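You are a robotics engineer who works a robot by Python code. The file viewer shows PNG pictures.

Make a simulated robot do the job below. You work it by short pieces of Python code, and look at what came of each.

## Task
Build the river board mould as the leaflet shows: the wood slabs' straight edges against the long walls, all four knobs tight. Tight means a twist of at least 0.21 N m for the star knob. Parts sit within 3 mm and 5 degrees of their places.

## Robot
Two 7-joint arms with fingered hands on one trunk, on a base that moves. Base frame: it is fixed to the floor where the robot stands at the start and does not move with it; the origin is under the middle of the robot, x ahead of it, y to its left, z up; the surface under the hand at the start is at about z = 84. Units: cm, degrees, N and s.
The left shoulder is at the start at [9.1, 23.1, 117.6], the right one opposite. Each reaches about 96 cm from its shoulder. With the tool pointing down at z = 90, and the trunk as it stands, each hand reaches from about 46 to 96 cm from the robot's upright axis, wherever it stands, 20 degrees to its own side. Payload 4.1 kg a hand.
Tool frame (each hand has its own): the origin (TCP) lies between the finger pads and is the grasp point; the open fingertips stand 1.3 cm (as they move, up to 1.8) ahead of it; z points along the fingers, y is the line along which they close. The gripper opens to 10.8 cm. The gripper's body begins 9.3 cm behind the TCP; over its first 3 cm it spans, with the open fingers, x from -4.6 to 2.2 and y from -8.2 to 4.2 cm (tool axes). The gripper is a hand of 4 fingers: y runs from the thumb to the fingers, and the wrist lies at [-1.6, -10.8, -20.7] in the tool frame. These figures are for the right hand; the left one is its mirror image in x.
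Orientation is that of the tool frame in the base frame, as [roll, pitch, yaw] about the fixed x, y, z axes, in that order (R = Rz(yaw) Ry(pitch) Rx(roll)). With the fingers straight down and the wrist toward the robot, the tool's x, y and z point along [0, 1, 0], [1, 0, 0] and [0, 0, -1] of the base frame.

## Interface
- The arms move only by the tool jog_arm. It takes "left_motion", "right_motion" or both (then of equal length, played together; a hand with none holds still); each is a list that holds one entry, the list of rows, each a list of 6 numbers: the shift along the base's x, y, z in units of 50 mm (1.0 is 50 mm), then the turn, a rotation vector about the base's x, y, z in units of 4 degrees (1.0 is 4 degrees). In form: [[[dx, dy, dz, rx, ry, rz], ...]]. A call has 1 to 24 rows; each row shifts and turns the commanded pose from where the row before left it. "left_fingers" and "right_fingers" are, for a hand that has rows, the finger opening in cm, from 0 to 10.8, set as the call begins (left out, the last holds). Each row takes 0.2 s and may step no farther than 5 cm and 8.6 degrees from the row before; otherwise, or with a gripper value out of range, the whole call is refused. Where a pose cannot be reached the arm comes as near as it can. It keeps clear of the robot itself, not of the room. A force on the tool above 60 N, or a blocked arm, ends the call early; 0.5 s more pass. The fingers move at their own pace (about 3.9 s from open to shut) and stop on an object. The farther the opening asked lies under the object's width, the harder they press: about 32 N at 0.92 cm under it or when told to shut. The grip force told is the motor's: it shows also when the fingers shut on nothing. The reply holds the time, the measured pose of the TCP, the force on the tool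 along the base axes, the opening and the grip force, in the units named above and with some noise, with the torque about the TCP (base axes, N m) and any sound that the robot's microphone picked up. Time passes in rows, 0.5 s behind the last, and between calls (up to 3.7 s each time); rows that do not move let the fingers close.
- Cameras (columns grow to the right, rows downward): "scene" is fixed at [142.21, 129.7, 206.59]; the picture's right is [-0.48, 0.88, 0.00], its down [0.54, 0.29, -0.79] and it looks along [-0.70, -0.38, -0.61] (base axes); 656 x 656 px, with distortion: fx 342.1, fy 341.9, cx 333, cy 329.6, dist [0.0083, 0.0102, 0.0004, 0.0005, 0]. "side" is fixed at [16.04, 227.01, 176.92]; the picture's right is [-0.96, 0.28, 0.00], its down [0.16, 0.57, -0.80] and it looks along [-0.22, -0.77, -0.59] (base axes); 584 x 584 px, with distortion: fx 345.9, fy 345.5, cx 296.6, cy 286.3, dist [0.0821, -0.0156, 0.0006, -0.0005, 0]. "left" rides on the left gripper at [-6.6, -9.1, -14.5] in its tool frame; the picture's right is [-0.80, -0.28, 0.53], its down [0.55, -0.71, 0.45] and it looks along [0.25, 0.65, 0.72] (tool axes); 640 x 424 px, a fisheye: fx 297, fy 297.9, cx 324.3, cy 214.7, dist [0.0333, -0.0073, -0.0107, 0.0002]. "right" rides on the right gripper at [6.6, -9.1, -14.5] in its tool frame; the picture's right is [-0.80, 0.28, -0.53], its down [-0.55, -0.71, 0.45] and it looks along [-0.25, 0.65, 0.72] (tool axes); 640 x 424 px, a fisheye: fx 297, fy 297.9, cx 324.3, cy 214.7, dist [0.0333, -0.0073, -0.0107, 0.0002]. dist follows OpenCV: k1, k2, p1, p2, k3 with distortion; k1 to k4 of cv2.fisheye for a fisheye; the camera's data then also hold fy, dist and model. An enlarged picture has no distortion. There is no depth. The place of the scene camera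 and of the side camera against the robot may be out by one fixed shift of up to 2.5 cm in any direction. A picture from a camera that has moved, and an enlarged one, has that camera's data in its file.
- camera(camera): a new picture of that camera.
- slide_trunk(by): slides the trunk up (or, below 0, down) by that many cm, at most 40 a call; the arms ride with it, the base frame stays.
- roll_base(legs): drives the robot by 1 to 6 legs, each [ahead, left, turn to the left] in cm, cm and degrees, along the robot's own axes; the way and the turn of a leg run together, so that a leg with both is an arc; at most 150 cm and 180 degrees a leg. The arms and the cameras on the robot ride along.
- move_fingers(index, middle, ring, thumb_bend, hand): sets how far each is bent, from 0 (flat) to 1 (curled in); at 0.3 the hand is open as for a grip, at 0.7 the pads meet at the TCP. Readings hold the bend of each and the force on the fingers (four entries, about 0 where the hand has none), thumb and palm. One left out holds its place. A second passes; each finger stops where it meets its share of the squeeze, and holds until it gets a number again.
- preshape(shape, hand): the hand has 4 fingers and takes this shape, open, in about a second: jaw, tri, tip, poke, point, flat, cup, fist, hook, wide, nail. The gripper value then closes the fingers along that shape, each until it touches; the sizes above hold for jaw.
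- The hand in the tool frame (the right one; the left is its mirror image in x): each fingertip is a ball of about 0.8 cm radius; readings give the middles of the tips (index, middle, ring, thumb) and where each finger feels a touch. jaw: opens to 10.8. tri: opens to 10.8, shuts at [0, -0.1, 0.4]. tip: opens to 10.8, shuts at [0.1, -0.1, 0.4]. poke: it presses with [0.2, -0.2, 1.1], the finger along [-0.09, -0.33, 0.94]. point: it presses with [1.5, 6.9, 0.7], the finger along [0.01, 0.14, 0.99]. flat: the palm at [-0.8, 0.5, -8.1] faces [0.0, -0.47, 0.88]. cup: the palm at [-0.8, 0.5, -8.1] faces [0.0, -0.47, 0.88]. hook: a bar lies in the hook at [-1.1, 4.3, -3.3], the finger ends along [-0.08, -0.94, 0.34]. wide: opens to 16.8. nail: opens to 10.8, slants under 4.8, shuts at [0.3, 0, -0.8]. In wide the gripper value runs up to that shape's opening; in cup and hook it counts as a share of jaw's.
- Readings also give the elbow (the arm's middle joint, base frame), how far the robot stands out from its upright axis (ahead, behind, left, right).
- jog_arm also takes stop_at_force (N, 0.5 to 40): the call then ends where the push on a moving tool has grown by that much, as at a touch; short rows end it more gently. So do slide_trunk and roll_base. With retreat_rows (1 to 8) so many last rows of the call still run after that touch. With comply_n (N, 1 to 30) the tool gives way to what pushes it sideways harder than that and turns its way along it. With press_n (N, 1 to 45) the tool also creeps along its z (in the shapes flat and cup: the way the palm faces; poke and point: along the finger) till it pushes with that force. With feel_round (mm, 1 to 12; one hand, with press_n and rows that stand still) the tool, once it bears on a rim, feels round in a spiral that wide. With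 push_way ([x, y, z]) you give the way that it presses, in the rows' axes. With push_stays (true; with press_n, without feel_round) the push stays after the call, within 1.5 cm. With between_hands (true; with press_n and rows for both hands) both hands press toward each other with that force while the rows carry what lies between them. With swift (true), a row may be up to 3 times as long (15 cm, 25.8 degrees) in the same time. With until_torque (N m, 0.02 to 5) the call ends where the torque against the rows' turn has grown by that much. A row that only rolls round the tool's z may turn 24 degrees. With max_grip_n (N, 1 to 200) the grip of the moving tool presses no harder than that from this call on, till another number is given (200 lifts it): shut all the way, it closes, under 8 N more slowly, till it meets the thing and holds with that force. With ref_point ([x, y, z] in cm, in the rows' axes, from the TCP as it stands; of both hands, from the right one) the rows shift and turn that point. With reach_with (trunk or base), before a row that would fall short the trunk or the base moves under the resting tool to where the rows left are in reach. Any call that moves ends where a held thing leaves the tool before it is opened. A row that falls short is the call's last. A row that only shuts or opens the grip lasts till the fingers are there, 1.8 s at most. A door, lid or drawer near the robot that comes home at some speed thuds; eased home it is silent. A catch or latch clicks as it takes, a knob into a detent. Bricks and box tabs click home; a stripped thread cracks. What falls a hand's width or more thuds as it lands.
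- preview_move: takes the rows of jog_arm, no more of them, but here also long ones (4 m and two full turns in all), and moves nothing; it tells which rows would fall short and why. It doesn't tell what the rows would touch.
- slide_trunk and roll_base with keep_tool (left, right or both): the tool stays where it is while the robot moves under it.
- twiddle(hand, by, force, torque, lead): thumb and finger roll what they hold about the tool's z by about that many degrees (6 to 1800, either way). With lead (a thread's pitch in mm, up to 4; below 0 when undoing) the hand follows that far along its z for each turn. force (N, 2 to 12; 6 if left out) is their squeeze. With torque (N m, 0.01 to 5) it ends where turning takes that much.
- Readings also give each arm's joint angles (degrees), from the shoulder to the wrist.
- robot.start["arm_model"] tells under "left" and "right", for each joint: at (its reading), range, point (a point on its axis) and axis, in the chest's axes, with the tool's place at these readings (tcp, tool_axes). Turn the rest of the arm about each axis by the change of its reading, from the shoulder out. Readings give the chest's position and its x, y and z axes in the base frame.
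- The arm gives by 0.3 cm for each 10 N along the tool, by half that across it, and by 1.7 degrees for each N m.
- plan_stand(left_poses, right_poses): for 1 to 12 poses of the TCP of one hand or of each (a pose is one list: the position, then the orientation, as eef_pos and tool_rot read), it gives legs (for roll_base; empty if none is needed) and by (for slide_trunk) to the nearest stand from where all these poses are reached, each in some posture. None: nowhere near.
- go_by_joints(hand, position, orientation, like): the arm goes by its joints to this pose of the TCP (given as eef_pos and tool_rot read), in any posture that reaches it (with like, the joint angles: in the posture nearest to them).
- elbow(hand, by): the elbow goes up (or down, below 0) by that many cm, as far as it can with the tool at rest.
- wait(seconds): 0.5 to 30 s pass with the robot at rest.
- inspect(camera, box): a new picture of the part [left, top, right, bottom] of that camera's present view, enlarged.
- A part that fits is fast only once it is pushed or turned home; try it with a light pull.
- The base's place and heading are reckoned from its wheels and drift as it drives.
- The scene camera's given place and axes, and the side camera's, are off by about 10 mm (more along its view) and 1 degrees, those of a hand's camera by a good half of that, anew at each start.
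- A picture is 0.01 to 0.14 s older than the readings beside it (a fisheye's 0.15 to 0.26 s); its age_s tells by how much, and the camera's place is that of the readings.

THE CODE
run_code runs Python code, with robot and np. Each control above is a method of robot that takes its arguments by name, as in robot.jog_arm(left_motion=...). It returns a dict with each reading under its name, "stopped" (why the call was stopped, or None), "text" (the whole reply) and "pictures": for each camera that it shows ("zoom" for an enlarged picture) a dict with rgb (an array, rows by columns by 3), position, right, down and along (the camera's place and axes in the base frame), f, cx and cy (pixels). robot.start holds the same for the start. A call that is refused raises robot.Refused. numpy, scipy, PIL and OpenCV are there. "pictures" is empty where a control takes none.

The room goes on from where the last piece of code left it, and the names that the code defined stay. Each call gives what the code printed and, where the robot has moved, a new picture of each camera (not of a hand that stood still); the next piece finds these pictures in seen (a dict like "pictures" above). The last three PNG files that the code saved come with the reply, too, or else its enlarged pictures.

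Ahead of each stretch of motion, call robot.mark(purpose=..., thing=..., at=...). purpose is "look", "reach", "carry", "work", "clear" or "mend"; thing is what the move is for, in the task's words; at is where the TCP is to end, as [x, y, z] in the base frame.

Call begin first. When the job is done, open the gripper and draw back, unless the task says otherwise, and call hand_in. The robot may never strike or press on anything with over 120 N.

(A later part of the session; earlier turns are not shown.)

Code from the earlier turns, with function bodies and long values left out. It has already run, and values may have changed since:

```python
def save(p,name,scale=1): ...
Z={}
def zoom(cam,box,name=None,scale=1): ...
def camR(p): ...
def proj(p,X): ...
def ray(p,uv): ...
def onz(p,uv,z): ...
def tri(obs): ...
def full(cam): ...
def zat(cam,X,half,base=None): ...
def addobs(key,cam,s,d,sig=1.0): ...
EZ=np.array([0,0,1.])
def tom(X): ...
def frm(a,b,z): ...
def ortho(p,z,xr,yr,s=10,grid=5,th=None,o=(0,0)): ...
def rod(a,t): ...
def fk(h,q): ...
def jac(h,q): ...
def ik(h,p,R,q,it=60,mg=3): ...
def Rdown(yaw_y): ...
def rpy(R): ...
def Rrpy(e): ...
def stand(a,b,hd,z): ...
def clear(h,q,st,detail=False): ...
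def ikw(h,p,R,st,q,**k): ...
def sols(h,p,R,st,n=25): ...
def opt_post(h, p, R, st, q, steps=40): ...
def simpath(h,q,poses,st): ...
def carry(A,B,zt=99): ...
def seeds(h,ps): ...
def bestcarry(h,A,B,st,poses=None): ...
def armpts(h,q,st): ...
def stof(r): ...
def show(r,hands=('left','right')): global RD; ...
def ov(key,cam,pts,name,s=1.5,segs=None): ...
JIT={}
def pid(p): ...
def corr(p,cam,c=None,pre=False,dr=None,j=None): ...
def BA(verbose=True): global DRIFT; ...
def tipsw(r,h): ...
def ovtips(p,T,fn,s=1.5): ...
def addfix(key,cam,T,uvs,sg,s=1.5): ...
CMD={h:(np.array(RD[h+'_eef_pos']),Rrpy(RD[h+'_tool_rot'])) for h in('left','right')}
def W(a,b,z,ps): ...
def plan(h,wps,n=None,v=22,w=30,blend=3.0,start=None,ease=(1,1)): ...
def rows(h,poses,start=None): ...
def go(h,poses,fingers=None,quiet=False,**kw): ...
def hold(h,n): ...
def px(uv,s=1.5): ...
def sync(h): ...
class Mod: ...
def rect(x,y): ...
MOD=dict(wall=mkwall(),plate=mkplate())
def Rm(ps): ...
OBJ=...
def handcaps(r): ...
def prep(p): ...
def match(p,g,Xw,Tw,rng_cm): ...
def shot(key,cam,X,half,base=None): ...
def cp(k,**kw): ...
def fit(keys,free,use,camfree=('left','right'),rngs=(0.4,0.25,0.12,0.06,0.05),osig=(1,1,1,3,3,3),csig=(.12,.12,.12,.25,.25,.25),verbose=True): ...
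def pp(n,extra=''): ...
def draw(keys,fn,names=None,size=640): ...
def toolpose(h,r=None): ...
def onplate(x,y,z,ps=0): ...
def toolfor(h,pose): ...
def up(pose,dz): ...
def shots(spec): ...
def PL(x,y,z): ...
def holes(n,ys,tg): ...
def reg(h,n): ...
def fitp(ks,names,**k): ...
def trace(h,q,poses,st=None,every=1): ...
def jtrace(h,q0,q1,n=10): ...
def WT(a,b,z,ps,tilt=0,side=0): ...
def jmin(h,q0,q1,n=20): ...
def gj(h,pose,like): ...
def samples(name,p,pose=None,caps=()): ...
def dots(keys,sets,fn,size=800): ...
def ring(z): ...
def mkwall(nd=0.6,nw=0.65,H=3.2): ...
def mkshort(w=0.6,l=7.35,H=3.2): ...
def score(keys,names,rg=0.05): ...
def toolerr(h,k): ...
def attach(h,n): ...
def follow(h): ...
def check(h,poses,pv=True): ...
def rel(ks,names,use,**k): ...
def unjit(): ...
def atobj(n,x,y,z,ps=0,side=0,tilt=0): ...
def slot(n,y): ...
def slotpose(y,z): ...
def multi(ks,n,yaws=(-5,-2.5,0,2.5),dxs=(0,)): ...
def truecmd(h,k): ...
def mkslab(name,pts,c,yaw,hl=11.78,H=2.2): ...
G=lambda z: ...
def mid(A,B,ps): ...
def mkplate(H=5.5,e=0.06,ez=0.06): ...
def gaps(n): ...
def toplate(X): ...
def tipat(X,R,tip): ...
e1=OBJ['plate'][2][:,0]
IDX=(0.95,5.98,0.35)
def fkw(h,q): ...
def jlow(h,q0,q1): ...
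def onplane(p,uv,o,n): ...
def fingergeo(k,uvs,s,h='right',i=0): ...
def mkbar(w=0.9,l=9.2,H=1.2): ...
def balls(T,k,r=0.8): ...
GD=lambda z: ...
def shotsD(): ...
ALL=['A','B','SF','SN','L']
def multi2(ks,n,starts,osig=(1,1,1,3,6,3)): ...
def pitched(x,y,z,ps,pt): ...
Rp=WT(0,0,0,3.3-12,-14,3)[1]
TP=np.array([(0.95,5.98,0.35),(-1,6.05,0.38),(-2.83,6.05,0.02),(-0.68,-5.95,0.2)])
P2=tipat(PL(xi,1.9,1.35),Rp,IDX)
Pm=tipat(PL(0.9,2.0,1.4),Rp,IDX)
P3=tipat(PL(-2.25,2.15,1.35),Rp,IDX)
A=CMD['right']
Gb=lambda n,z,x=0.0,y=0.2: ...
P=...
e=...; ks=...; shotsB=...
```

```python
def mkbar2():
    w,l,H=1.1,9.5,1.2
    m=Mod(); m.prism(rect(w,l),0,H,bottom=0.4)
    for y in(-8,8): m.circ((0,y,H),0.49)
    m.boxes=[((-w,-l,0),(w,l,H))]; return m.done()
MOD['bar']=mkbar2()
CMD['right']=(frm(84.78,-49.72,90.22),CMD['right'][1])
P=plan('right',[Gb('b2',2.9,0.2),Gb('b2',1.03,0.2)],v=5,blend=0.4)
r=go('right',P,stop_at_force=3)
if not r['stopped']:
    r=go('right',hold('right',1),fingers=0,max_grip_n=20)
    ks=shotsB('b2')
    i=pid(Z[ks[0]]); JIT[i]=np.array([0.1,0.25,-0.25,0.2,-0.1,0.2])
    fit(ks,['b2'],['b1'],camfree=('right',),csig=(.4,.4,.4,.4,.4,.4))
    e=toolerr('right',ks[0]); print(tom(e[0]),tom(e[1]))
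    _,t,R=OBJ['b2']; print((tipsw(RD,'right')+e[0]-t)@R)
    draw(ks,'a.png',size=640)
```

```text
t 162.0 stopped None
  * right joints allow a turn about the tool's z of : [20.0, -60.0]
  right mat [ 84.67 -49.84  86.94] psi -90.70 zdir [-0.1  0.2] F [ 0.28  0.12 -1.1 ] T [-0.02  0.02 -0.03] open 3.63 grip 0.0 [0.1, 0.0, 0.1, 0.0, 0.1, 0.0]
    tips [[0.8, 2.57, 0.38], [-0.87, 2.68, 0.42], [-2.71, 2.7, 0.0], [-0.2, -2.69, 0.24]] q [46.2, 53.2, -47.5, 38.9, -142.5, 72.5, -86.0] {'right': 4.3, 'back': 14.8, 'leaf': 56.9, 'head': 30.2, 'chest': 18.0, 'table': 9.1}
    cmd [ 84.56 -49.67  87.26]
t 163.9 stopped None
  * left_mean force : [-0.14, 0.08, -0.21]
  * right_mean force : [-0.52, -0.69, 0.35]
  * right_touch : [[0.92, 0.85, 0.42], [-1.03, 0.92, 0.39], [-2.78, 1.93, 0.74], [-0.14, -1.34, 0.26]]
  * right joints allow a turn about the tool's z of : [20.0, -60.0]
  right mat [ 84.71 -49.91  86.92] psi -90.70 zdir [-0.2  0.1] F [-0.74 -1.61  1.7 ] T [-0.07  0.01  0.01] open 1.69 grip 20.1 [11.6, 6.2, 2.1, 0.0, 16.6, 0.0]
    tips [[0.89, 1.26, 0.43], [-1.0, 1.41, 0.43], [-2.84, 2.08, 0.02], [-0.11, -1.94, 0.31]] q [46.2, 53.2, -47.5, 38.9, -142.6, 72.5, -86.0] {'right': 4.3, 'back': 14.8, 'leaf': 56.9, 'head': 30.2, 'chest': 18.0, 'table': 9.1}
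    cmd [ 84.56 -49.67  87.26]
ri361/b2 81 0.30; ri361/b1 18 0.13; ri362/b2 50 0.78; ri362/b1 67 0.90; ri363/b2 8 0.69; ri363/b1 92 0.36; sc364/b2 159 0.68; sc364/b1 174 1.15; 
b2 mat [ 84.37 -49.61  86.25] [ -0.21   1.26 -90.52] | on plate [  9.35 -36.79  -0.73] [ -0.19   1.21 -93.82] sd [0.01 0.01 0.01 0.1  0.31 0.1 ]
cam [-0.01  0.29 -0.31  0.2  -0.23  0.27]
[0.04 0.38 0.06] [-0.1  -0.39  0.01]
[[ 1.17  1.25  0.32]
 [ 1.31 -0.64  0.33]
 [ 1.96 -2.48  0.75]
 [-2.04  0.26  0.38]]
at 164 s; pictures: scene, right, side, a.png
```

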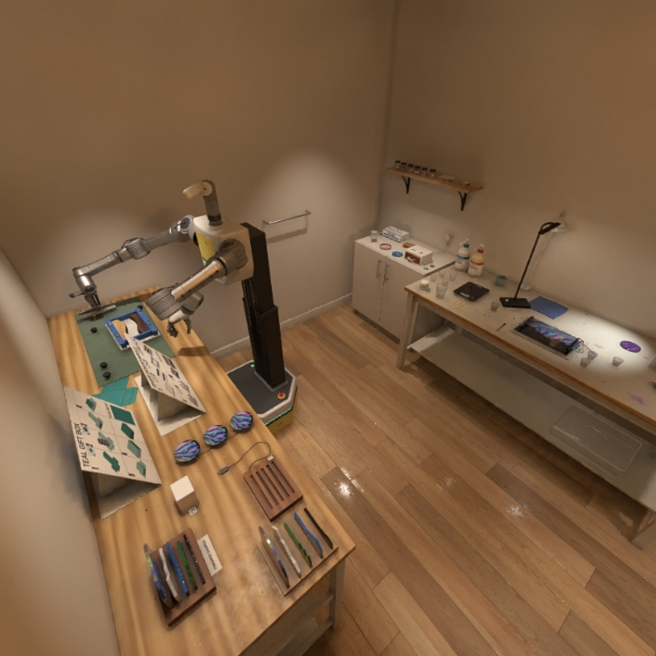

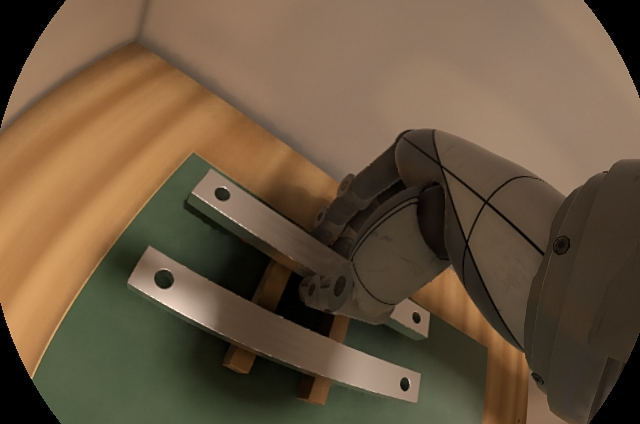

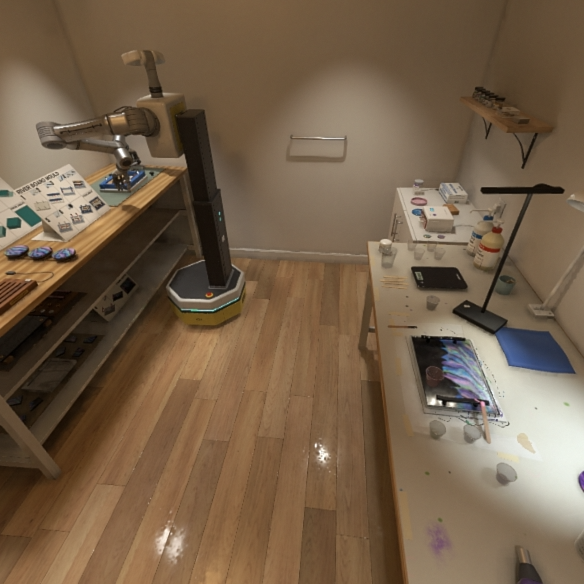

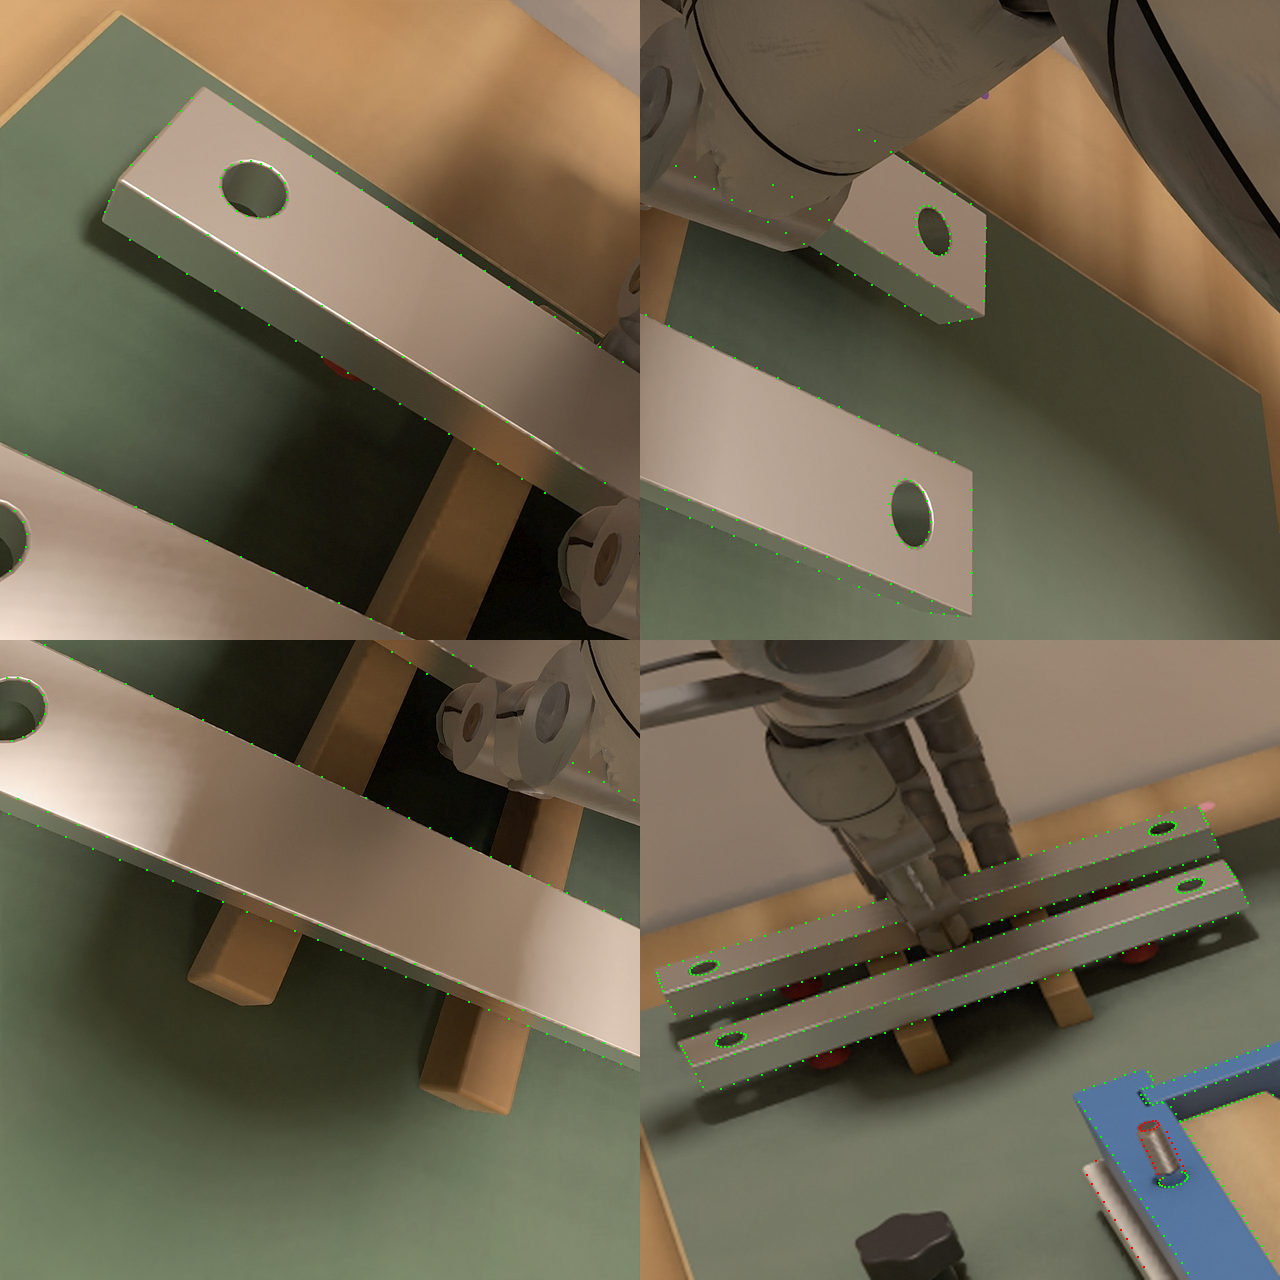

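```python
CMD['right']=(frm(84.73,-49.72,86.95),CMD['right'][1])
attach('right','b2'); A=CMD['right']
B=toolfor('right',onplate(0,6.5,3.3,-90)); Bh=toolfor('right',onplate(0,6.5,6.3,-90))
robot.mark(purpose='carry',thing='aluminium bar',at=B[0].round(1).tolist())
P=plan('right',[up(A,9.3),up(Bh,2.4),Bh],v=20,blend=2.0)
if check('right',P):
    r=go('right',P); follow('right')
    def shotsH(y):
        return shots([('right',PL(8,y,5),70),('right',PL(-8,y,5),55),('right',PL(2,y+3,4),120),('left',PL(-8,y,5),40),('left',PL(4,y,4),60),('scene',PL(0,y*0.5,4),22)])
    ks=shotsH(6.5)
    i=pid(Z[ks[0]]); JIT[i]=np.array([0.0,0.25,-0.25,0.1,-0.1,0.1])
    ALL=['A','B','SF','SN','L','D']
    rel(ks,['b2'],ALL,osig=(1,1,1,3,6,3),csig=(.3,.3,.3,.5,.5,.5))
    HB=[(0,8,0),(0,-8,0)]
    holes('b2',HB,[(8,6.5,0),(-8,6.5,0)])
    e=toolerr('right',ks[0]); print(tom(e[0]),tom(e[1]))
    draw(ks,'a.png',size=520)
```

```text
n 18 max step 3.84 cm 0.35 deg sim q [  60.   39.  -72.   91. -128.  114.  -30.] clear 4.3 margin 0 err 0.02 dq 8
t 168.7 stopped None
  * right_touch : [[0.94, 0.77, 0.44], [-1.07, 0.8, 0.37], [-2.75, 0.97, -0.17], [-0.08, -1.46, 0.29]]
  * right joints allow a turn about the tool's z of : [220.0, -200.0]
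  right mat [72.9  -6.99 94.21] psi -86.90 zdir [-0.14 -1.11] F [ 0.01 -0.54 -1.5 ] T [-0.03 -0.04 -0.02] open 1.63 grip 19.8 [11.0, 5.0, 1.4, 0.1, 17.4, 0.0]
    tips [[0.89, 1.26, 0.43], [-1.0, 1.41, 0.43], [-2.83, 1.55, -0.1], [-0.11, -1.94, 0.31]] q [75.0, 40.0, -93.7, 90.8, -112.1, 100.1, -21.4] {'right': 28.5, 'back': 27.1, 'leaf': 15.4, 'head': 23.2, 'chest': 14.6, 'table': 15.8}
    cmd [72.91 -7.01 94.03]
ri365/b2 64 0.77; ri365/plate 27 3.03; ri365/B 59 0.54; ri365/L 8 2.39; ri366/b2 52 0.69; ri366/plate 9 2.78; ri366/A 33 0.56; ri366/SN 8 3.06; ri366/D 10 0.63; ri367/b2 69 0.58; ri367/plate 67 0.36; ri367/A 84 0.73; ri367/B 56 0.73; ri367/SN 122 0.73; ri367/L 18 0.96; ri367/D 18 0.08; le368/b2 84 0.86; le368/plate 38 0.44; le368/A 82 0.39; le368/SF 0 0.00; le368/SN 12 0.15; le368/L 18 0.82; le368/D 26 0.61; le369/b2 132 0.83; le369/plate 47 0.57; le369/A 44 0.88; le369/B 82 0.81; le369/SN 107 0.57; le369/L 43 0.43; le369/D 17 0.37; sc370/b2 160 0.39; sc370/plate 122 0.55; sc370/A 138 0.43; sc370/B 98 0.33; sc370/SF 34 0.30; sc370/SN 80 0.73; sc370/L 35 0.21; sc370/D 47 0.35; 
b2 mat [72.42 -6.67 93.56] [  0.6    0.47 -86.4 ] | on plate [-0.12  6.78  6.53] [  0.61   0.42 -89.7 ] sd [0.01 0.01 0.01 0.06 0.17 0.07]
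cam [ 0.23 -0.16 -0.13 -0.52 -0.18  0.17]
cam [-0.06  0.21 -0.22  0.04  0.19  0.04]
cam [-0.69  0.26  0.82  0.09  0.06 -0.01]
offsets [[-0.116, 0.317, 6.619], [-0.115, 0.234, 6.448]]
[-0.08  0.28  0.06] [-0.15  0.09 -0.09]
at 169 s; pictures: scene, right, side, a.png
```

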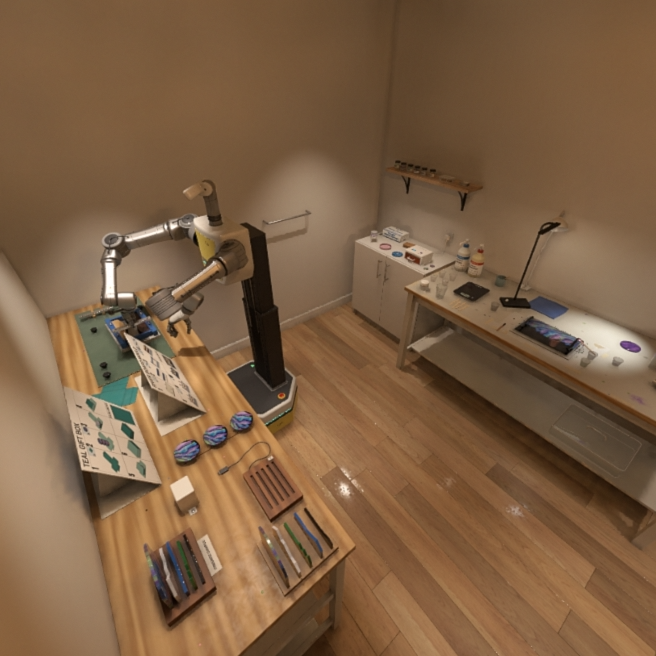

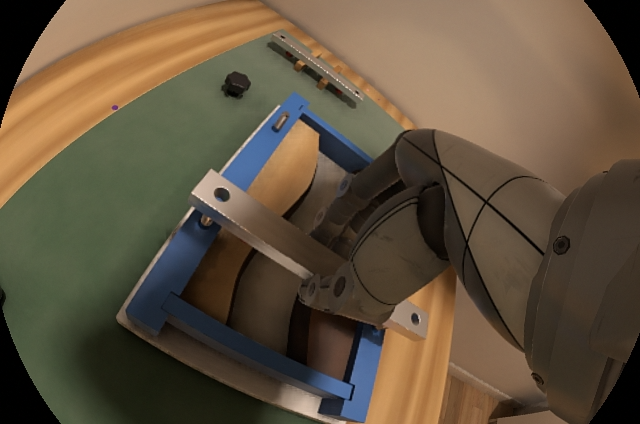

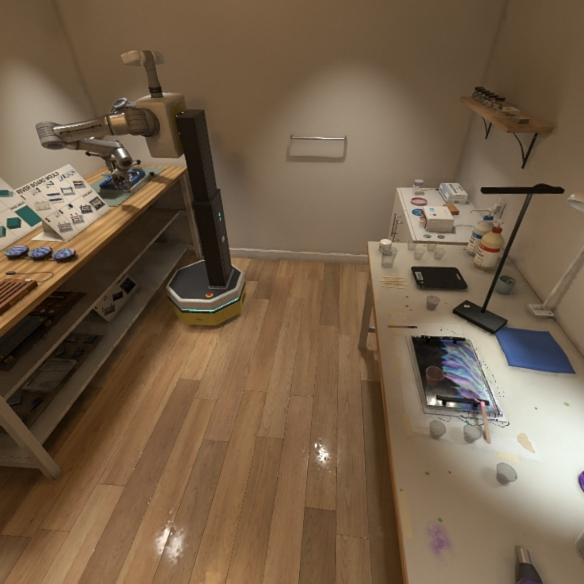

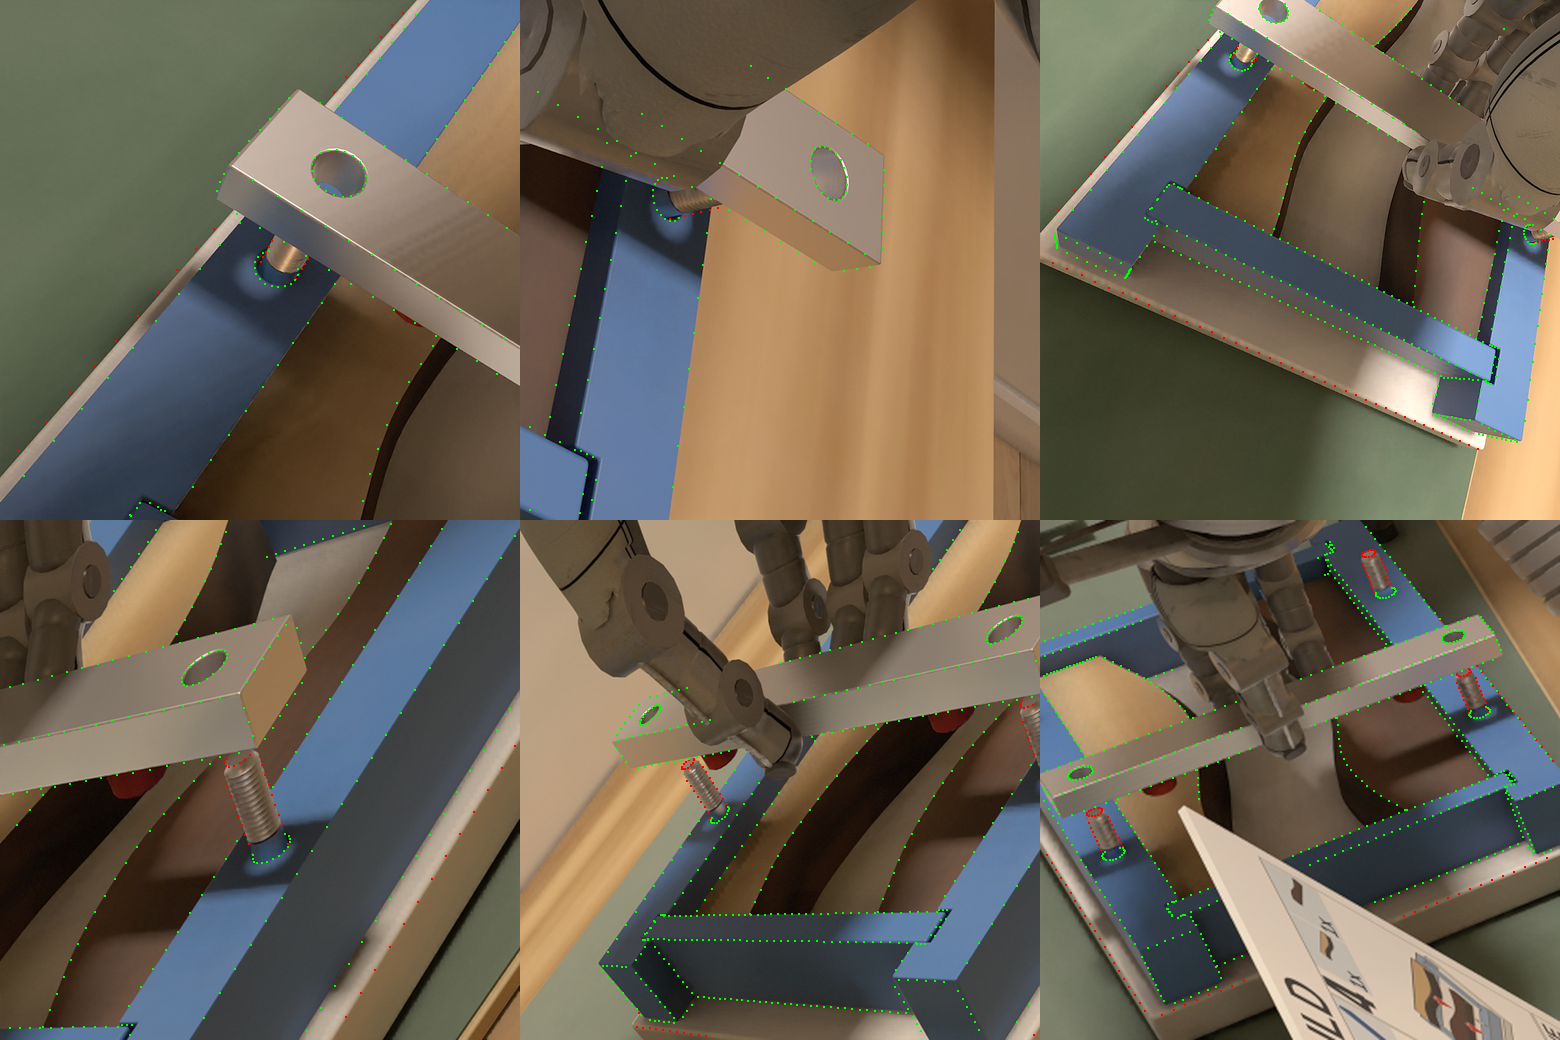

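```python
attach('right','b2')
W1=toolfor('right',onplate(-0.03,6.56,5.95,-90)); W2=toolfor('right',onplate(-0.03,6.56,4.2,-90))
P=plan('right',[W1,W2],v=2.2,blend=0.15)
r=go('right',P,stop_at_force=3); follow('right')
ks=shotsH(6.5)
i=pid(Z[ks[0]]); JIT[i]=np.array([0.2,-0.1,-0.15,-0.4,-0.1,0.1])
rel(ks,['b2'],ALL,osig=(1,1,1,3,6,3),csig=(.3,.3,.3,.5,.5,.5))
holes('b2',HB,[(8,6.5,0),(-8,6.5,0)])
draw(ks,'a.png',size=520)
```

```text
t 171.0 stopped None
  * right_touch : [[0.79, 0.84, 0.43], [-0.94, 0.79, 0.4], [-2.8, 0.87, -0.12], [-0.05, -1.44, 0.34]]
  * right joints allow a turn about the tool's z of : [220.0, -200.0]
  right mat [72.84 -7.24 91.71] psi -86.89 zdir [-0.43 -1.33] F [ 1.24  0.41 -1.4 ] T [ 0.01  0.   -0.01] open 1.58 grip 19.9 [10.2, 5.4, 1.3, 0.0, 17.1, 0.0]
    tips [[0.82, 1.33, 0.43], [-0.94, 1.34, 0.37], [-2.78, 1.45, -0.02], [-0.11, -1.94, 0.31]] q [73.2, 38.5, -94.7, 88.0, -113.6, 98.5, -22.1] {'right': 29.0, 'back': 26.8, 'leaf': 15.2, 'head': 23.5, 'chest': 14.4, 'table': 13.3}
    cmd [73.01 -7.22 91.69]
ri371/b2 16 1.95; ri371/plate 17 1.53; ri371/B 34 0.66; ri371/L 3 3.83; ri372/b2 43 0.69; ri372/plate 12 0.84; ri372/A 21 0.15; ri372/SN 6 1.97; ri372/D 8 0.47; ri373/b2 22 1.03; ri373/plate 44 0.58; ri373/A 70 0.39; ri373/B 31 0.56; ri373/SN 121 0.74; ri373/L 11 1.26; ri373/D 16 0.20; le374/b2 77 0.37; le374/plate 25 0.75; le374/A 73 0.45; le374/SF 0 0.00; le374/SN 12 0.30; le374/L 10 0.87; le374/D 23 0.75; le375/b2 89 0.57; le375/plate 14 0.63; le375/A 42 0.78; le375/B 77 0.77; le375/SN 111 0.71; le375/L 26 0.21; le375/D 10 0.44; sc376/b2 154 0.79; sc376/plate 89 0.36; sc376/A 119 0.42; sc376/B 85 0.37; sc376/SF 13 0.40; sc376/SN 83 0.71; sc376/L 37 0.16; sc376/D 37 0.24; 
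b2 mat [72.5  -6.51 91.33] [  1.7    0.66 -84.13] | on plate [-0.02  6.94  4.31] [  1.72   0.61 -87.44] sd [0.02 0.01 0.01 0.1  0.21 0.12]
cam [ 0.14 -0.15 -0.13 -0.51 -0.08  0.18]
cam [ 0.15  0.29 -0.3  -0.03 -0.27  0.26]
cam [-0.56  0.11  0.83  0.02  0.02  0.03]
offsets [[-0.029, 0.79, 4.552], [-0.006, 0.08, 4.072]]
at 171 s; pictures: scene, right, side, a.png
```

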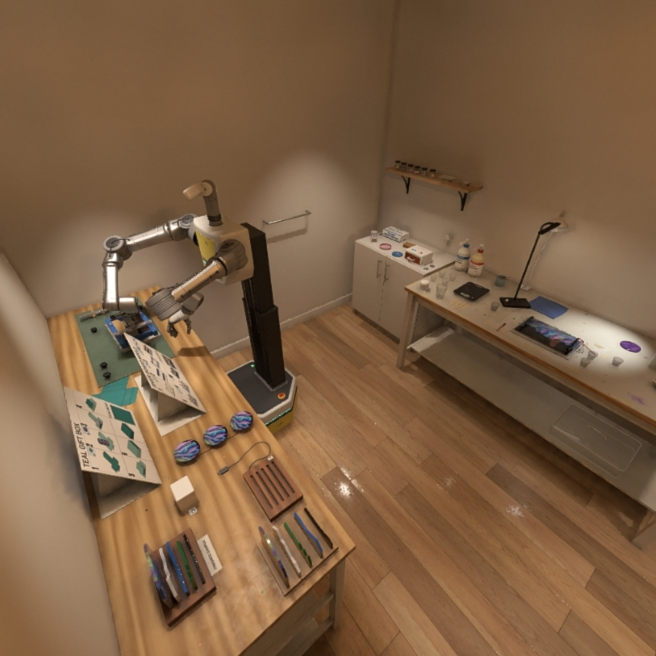

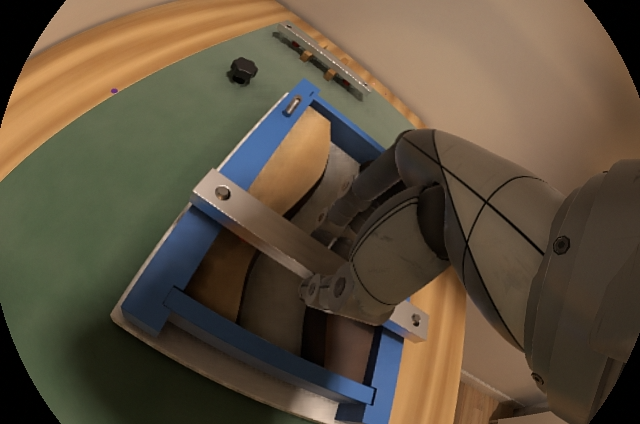

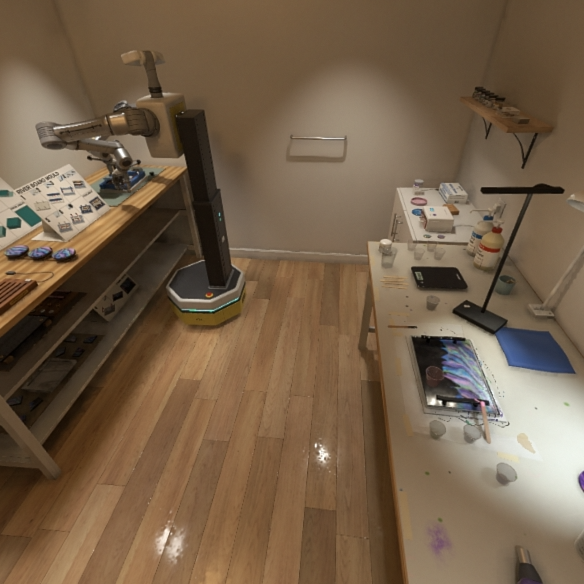

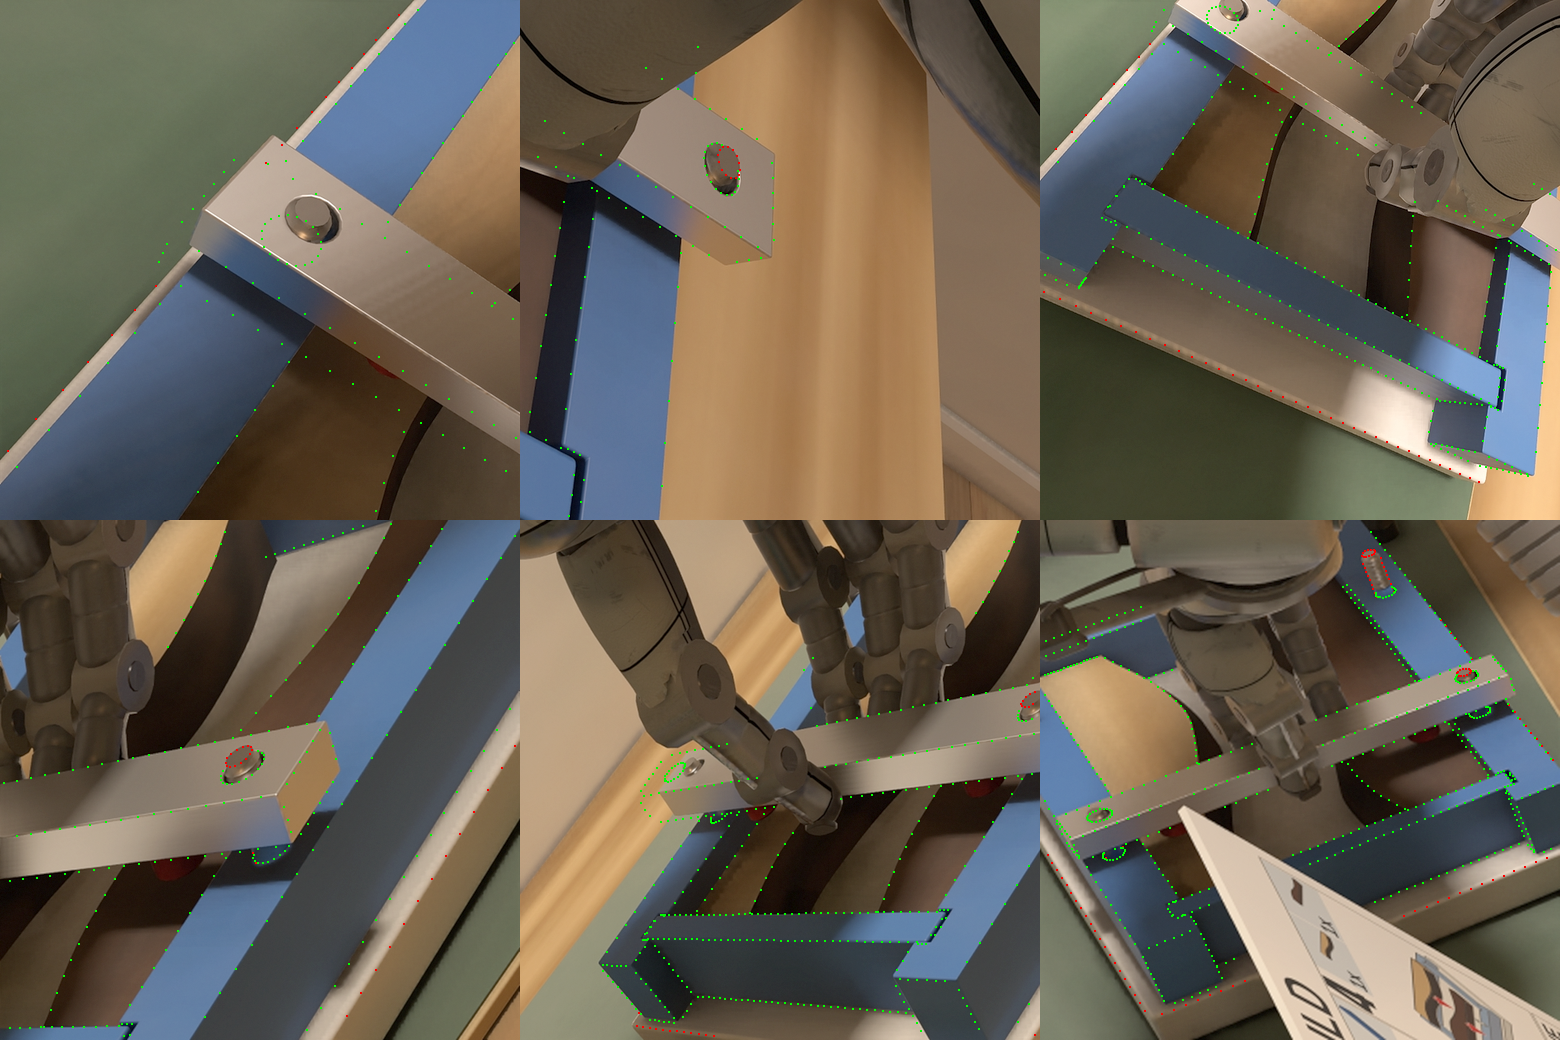

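```python
follow('right')
multi2(ks,'b2',[(0,0,0,0,0,0),(0,-.1,-.1,0,0,0)])
rel(ks,['b2'],ALL,osig=(1,1,1,3,6,3),csig=(.3,.3,.3,.5,.5,.5),rngs=(.12,.08,.05))
holes('b2',HB,[(8,6.5,0),(-8,6.5,0)])
o=toplate(OBJ['b2'][1])
if abs(o[0])<0.25 and abs(o[1]-6.5)<0.2:
    attach('right','b2')
    tx,ty=o[0]*0.25,6.5+(o[1]-6.5)*0.3
    W1=toolfor('right',onplate(tx,ty,3.8,-90)); W2=toolfor('right',onplate(tx,ty,2.85,-90))
    r=go('right',plan('right',[W1,W2],v=1.6,blend=0.1),stop_at_force=5); follow('right')
    ks=shotsH(6.5)
    i=pid(Z[ks[0]]); JIT[i]=np.array([0.2,-0.1,-0.15,-0.4,-0.1,0.1])
    OBJ['b2'][1],OBJ['b2'][2]=onplate(0,6.5,toplate(OBJ['b2'][1])[2],-90)
    rel(ks,['b2'],ALL,osig=(.1,.1,.4,1,2,.5),csig=(.3,.3,.3,.5,.5,.5),rngs=(.25,.12,.08,.05))
    holes('b2',HB,[(8,6.5,0),(-8,6.5,0)])
draw(ks,'a.png',size=520)
```

```text
b2 mat [72.49 -7.09 90.96] [ -0.78   0.35 -88.05] | on plate [-0.07  6.35  3.94] [ -0.76   0.3  -91.36] 0.748
b2 mat [72.49 -7.09 90.96] [ -0.78   0.35 -88.05] | on plate [-0.07  6.35  3.94] [ -0.76   0.3  -91.36] 0.748
ri371/b2 68 0.52; ri371/plate 29 2.33; ri371/B 36 0.38; ri371/L 6 3.42; ri372/b2 50 0.62; ri372/plate 12 0.94; ri372/A 21 0.18; ri372/SN 5 4.09; ri372/D 8 0.59; ri373/b2 77 0.39; ri373/plate 52 0.48; ri373/A 70 0.52; ri373/B 38 0.73; ri373/SN 122 0.81; ri373/L 16 1.69; ri373/D 16 0.18; le374/b2 89 0.67; le374/plate 28 0.99; le374/A 73 0.41; le374/SF 8 2.84; le374/SN 12 0.22; le374/L 10 0.73; le374/D 23 0.58; le375/b2 97 0.65; le375/plate 27 0.48; le375/A 44 0.75; le375/B 77 0.86; le375/SN 110 0.72; le375/L 27 0.30; le375/D 10 0.42; sc376/b2 150 0.75; sc376/plate 101 0.40; sc376/A 120 0.41; sc376/B 88 0.30; sc376/SF 13 0.29; sc376/SN 84 0.77; sc376/L 37 0.32; sc376/D 37 0.30; 
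b2 mat [72.49 -7.07 90.98] [ -0.68   0.35 -87.82] | on plate [-0.06  6.38  3.96] [ -0.67   0.3  -91.13] sd [0.01 0.01 0.01 0.08 0.18 0.09]
cam [ 0.13 -0.12 -0.14 -0.48 -0.05  0.18]
cam [ 0.05  0.31 -0.3  -0.   -0.04  0.13]
cam [-0.62  0.29  0.82  0.09  0.04 -0.01]
offsets [[-0.066, -0.28, 3.862], [-0.062, 0.035, 4.048]]
t 172.9 stopped None
  * right_touch : [[0.84, 0.82, 0.42], [-0.82, 0.81, 0.41], [-2.78, 0.79, -0.08], [-0.11, -1.38, 0.28]]
  * right joints allow a turn about the tool's z of : [220.0, -200.0]
  right mat [72.96 -7.21 90.75] psi -86.20 zdir [ 0.13 -1.9 ] F [0.6 0.9 2.8] T [ 0.07 -0.01  0.01] open 1.59 grip 20.0 [10.3, 5.3, 1.2, 0.1, 17.6, 0.1]
    tips [[0.82, 1.33, 0.43], [-0.94, 1.34, 0.37], [-2.78, 1.45, -0.02], [-0.11, -1.94, 0.31]] q [72.7, 37.6, -95.4, 87.3, -114.9, 98.0, -21.9] {'right': 29.4, 'back': 27.1, 'leaf': 15.0, 'head': 23.5, 'chest': 14.2, 'table': 12.2}
    cmd [73.04 -7.11 90.59]
ri377/b2 27 0.28; ri377/plate 35 2.04; ri377/B 38 0.52; ri377/L 2 1.62; ri378/b2 17 0.29; ri378/plate 21 1.47; ri378/A 19 0.25; ri378/SN 5 4.53; ri378/D 7 0.58; ri379/b2 54 0.35; ri379/plate 52 0.78; ri379/A 68 0.29; ri379/B 32 0.76; ri379/SN 115 0.75; ri379/L 15 1.32; ri379/D 13 0.31; le380/b2 9 2.75; le380/plate 33 0.34; le380/A 60 0.44; le380/SF 1 3.49; le380/SN 12 0.27; le380/L 6 0.85; le380/D 24 0.77; le381/b2 18 1.41; le381/plate 31 0.52; le381/A 42 0.68; le381/B 67 1.14; le381/SN 109 0.60; le381/L 21 0.38; le381/D 11 0.75; sc382/b2 36 1.07; sc382/plate 95 0.50; sc382/A 104 0.50; sc382/B 74 0.28; sc382/SF 10 0.22; sc382/SN 79 0.62; sc382/L 35 0.67; sc382/D 30 0.22; 
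b2 mat [72.55 -6.64 89.83] [  0.86  -4.11 -86.27] | on plate [0.02 6.8  2.81] [  0.87  -4.15 -89.57] sd [0.03 0.01 0.02 0.15 0.8  0.1 ]
cam [ 0.19 -0.18 -0.09 -0.49 -0.15  0.21]
cam [ 0.01  0.27 -0.25  0.09 -0.16  0.21]
cam [-0.67 -0.05  0.83 -0.01  0.04  0.01]
offsets [[0.019, 0.37, 2.93], [0.022, 0.233, 2.686]]
at 173 s; pictures: scene, right, side, a.png
```

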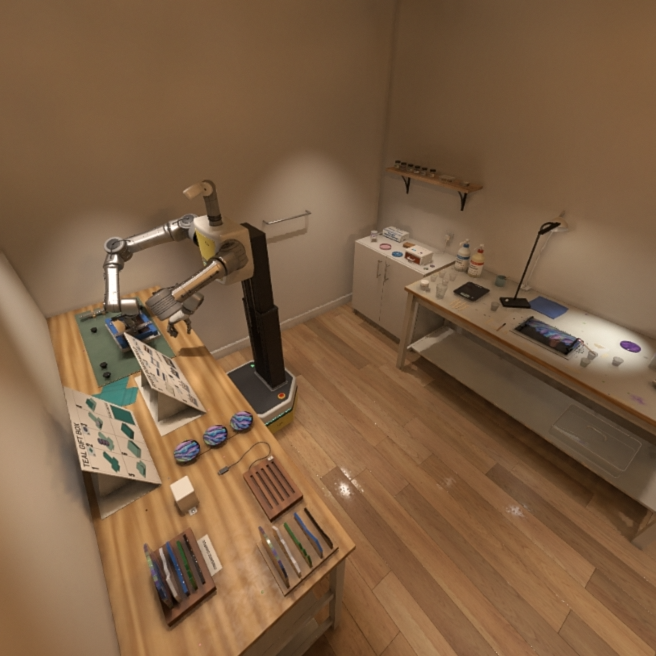

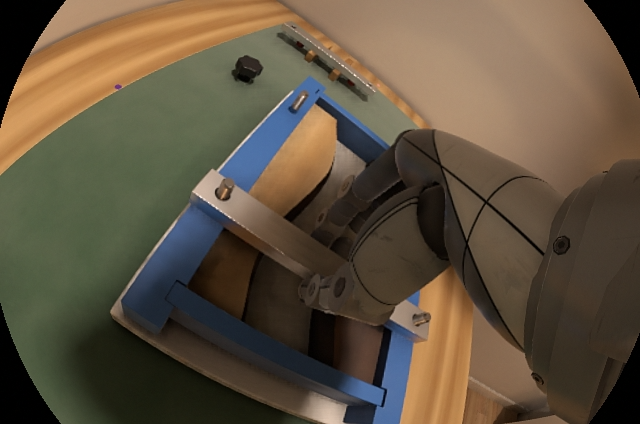

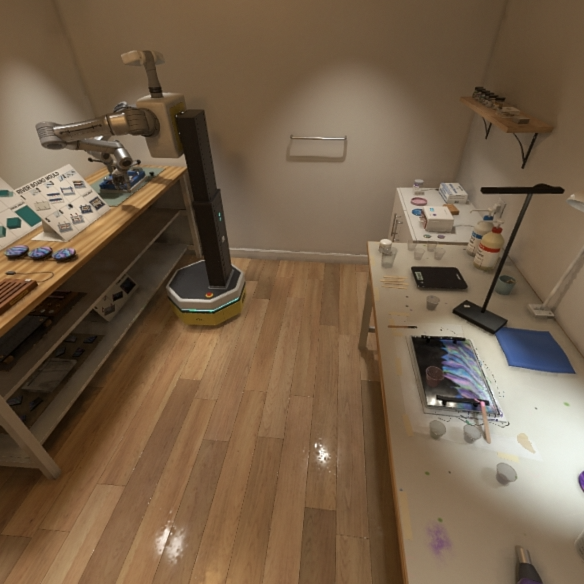

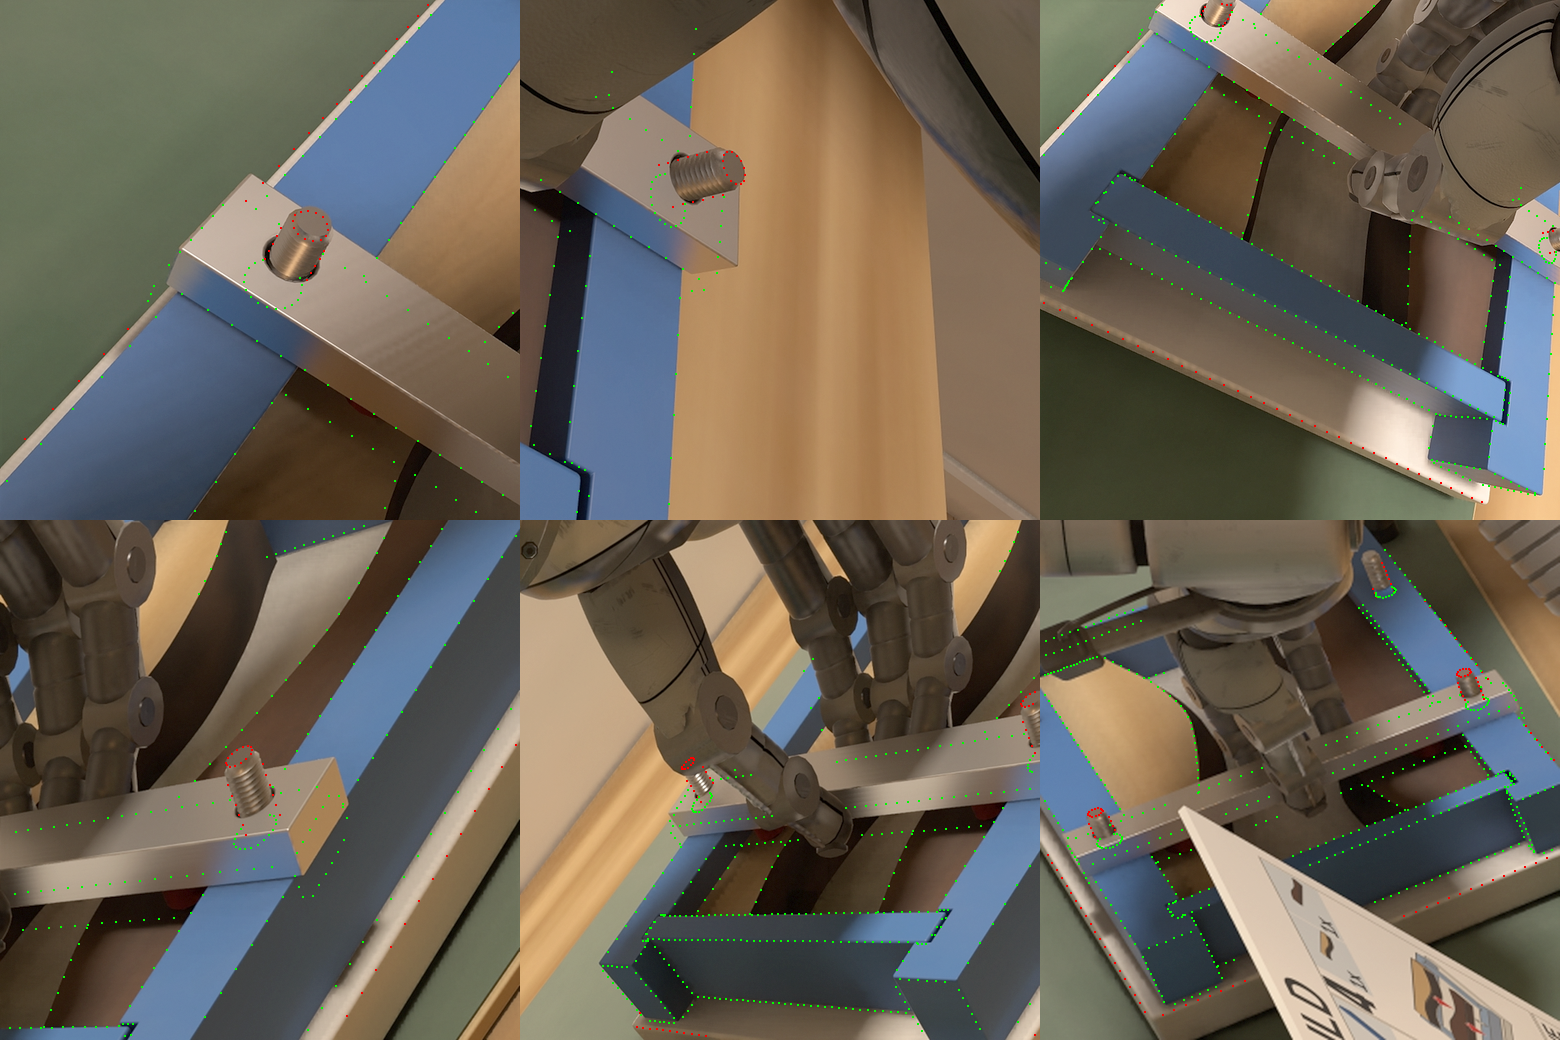

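```python
OBJ['b2'][1],OBJ['b2'][2]=onplate(0,6.5,3.25,-90)
rel(ks,['b2'],ALL,osig=(.1,.1,.4,1,2,.5),csig=(.3,.3,.3,.5,.5,.5),rngs=(.15,.1,.08,.05))
holes('b2',HB,[(8,6.5,0),(-8,6.5,0)])
draw(ks,'a.png',size=520)
k2=shots([('left',PL(-7,7,3.3),22),('left',PL(7,7,3.3),18)])
draw(k2,'b.png',[],size=700)
```

```text
ri377/b2 64 0.82; ri377/plate 41 2.57; ri377/B 37 0.44; ri377/L 5 2.41; ri378/b2 44 0.94; ri378/plate 20 0.46; ri378/A 19 0.71; ri378/SN 3 0.02; ri378/D 7 0.72; ri379/b2 94 0.40; ri379/plate 50 1.55; ri379/A 67 0.24; ri379/B 39 0.58; ri379/SN 107 1.89; ri379/L 16 1.21; ri379/D 14 0.28; le380/b2 89 0.45; le380/plate 34 0.71; le380/A 60 0.41; le380/SF 11 1.01; le380/SN 12 0.65; le380/L 7 0.89; le380/D 24 0.40; le381/b2 104 0.67; le381/plate 31 0.88; le381/A 43 0.71; le381/B 65 1.05; le381/SN 107 0.68; le381/L 23 0.25; le381/D 11 0.42; sc382/b2 145 0.55; sc382/plate 95 0.49; sc382/A 104 0.51; sc382/B 75 0.26; sc382/SF 11 0.22; sc382/SN 79 0.62; sc382/L 35 0.67; sc382/D 33 0.28; 
b2 mat [72.56 -6.95 90.17] [ -0.16   0.17 -86.69] | on plate [0.02 6.49 3.15] [ -0.15   0.12 -90.  ] sd [0.01 0.01 0.01 0.06 0.18 0.07]
cam [ 0.1  -0.06 -0.06 -0.31  0.02  0.2 ]
cam [-0.09  0.35 -0.27  0.26  0.08  0.1 ]
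cam [-0.66 -0.03  0.79  0.01  0.05 -0.02]
offsets [[0.017, -0.012, 3.131], [0.017, -0.013, 3.172]]
at 173 s; pictures: a.png, b.png
```

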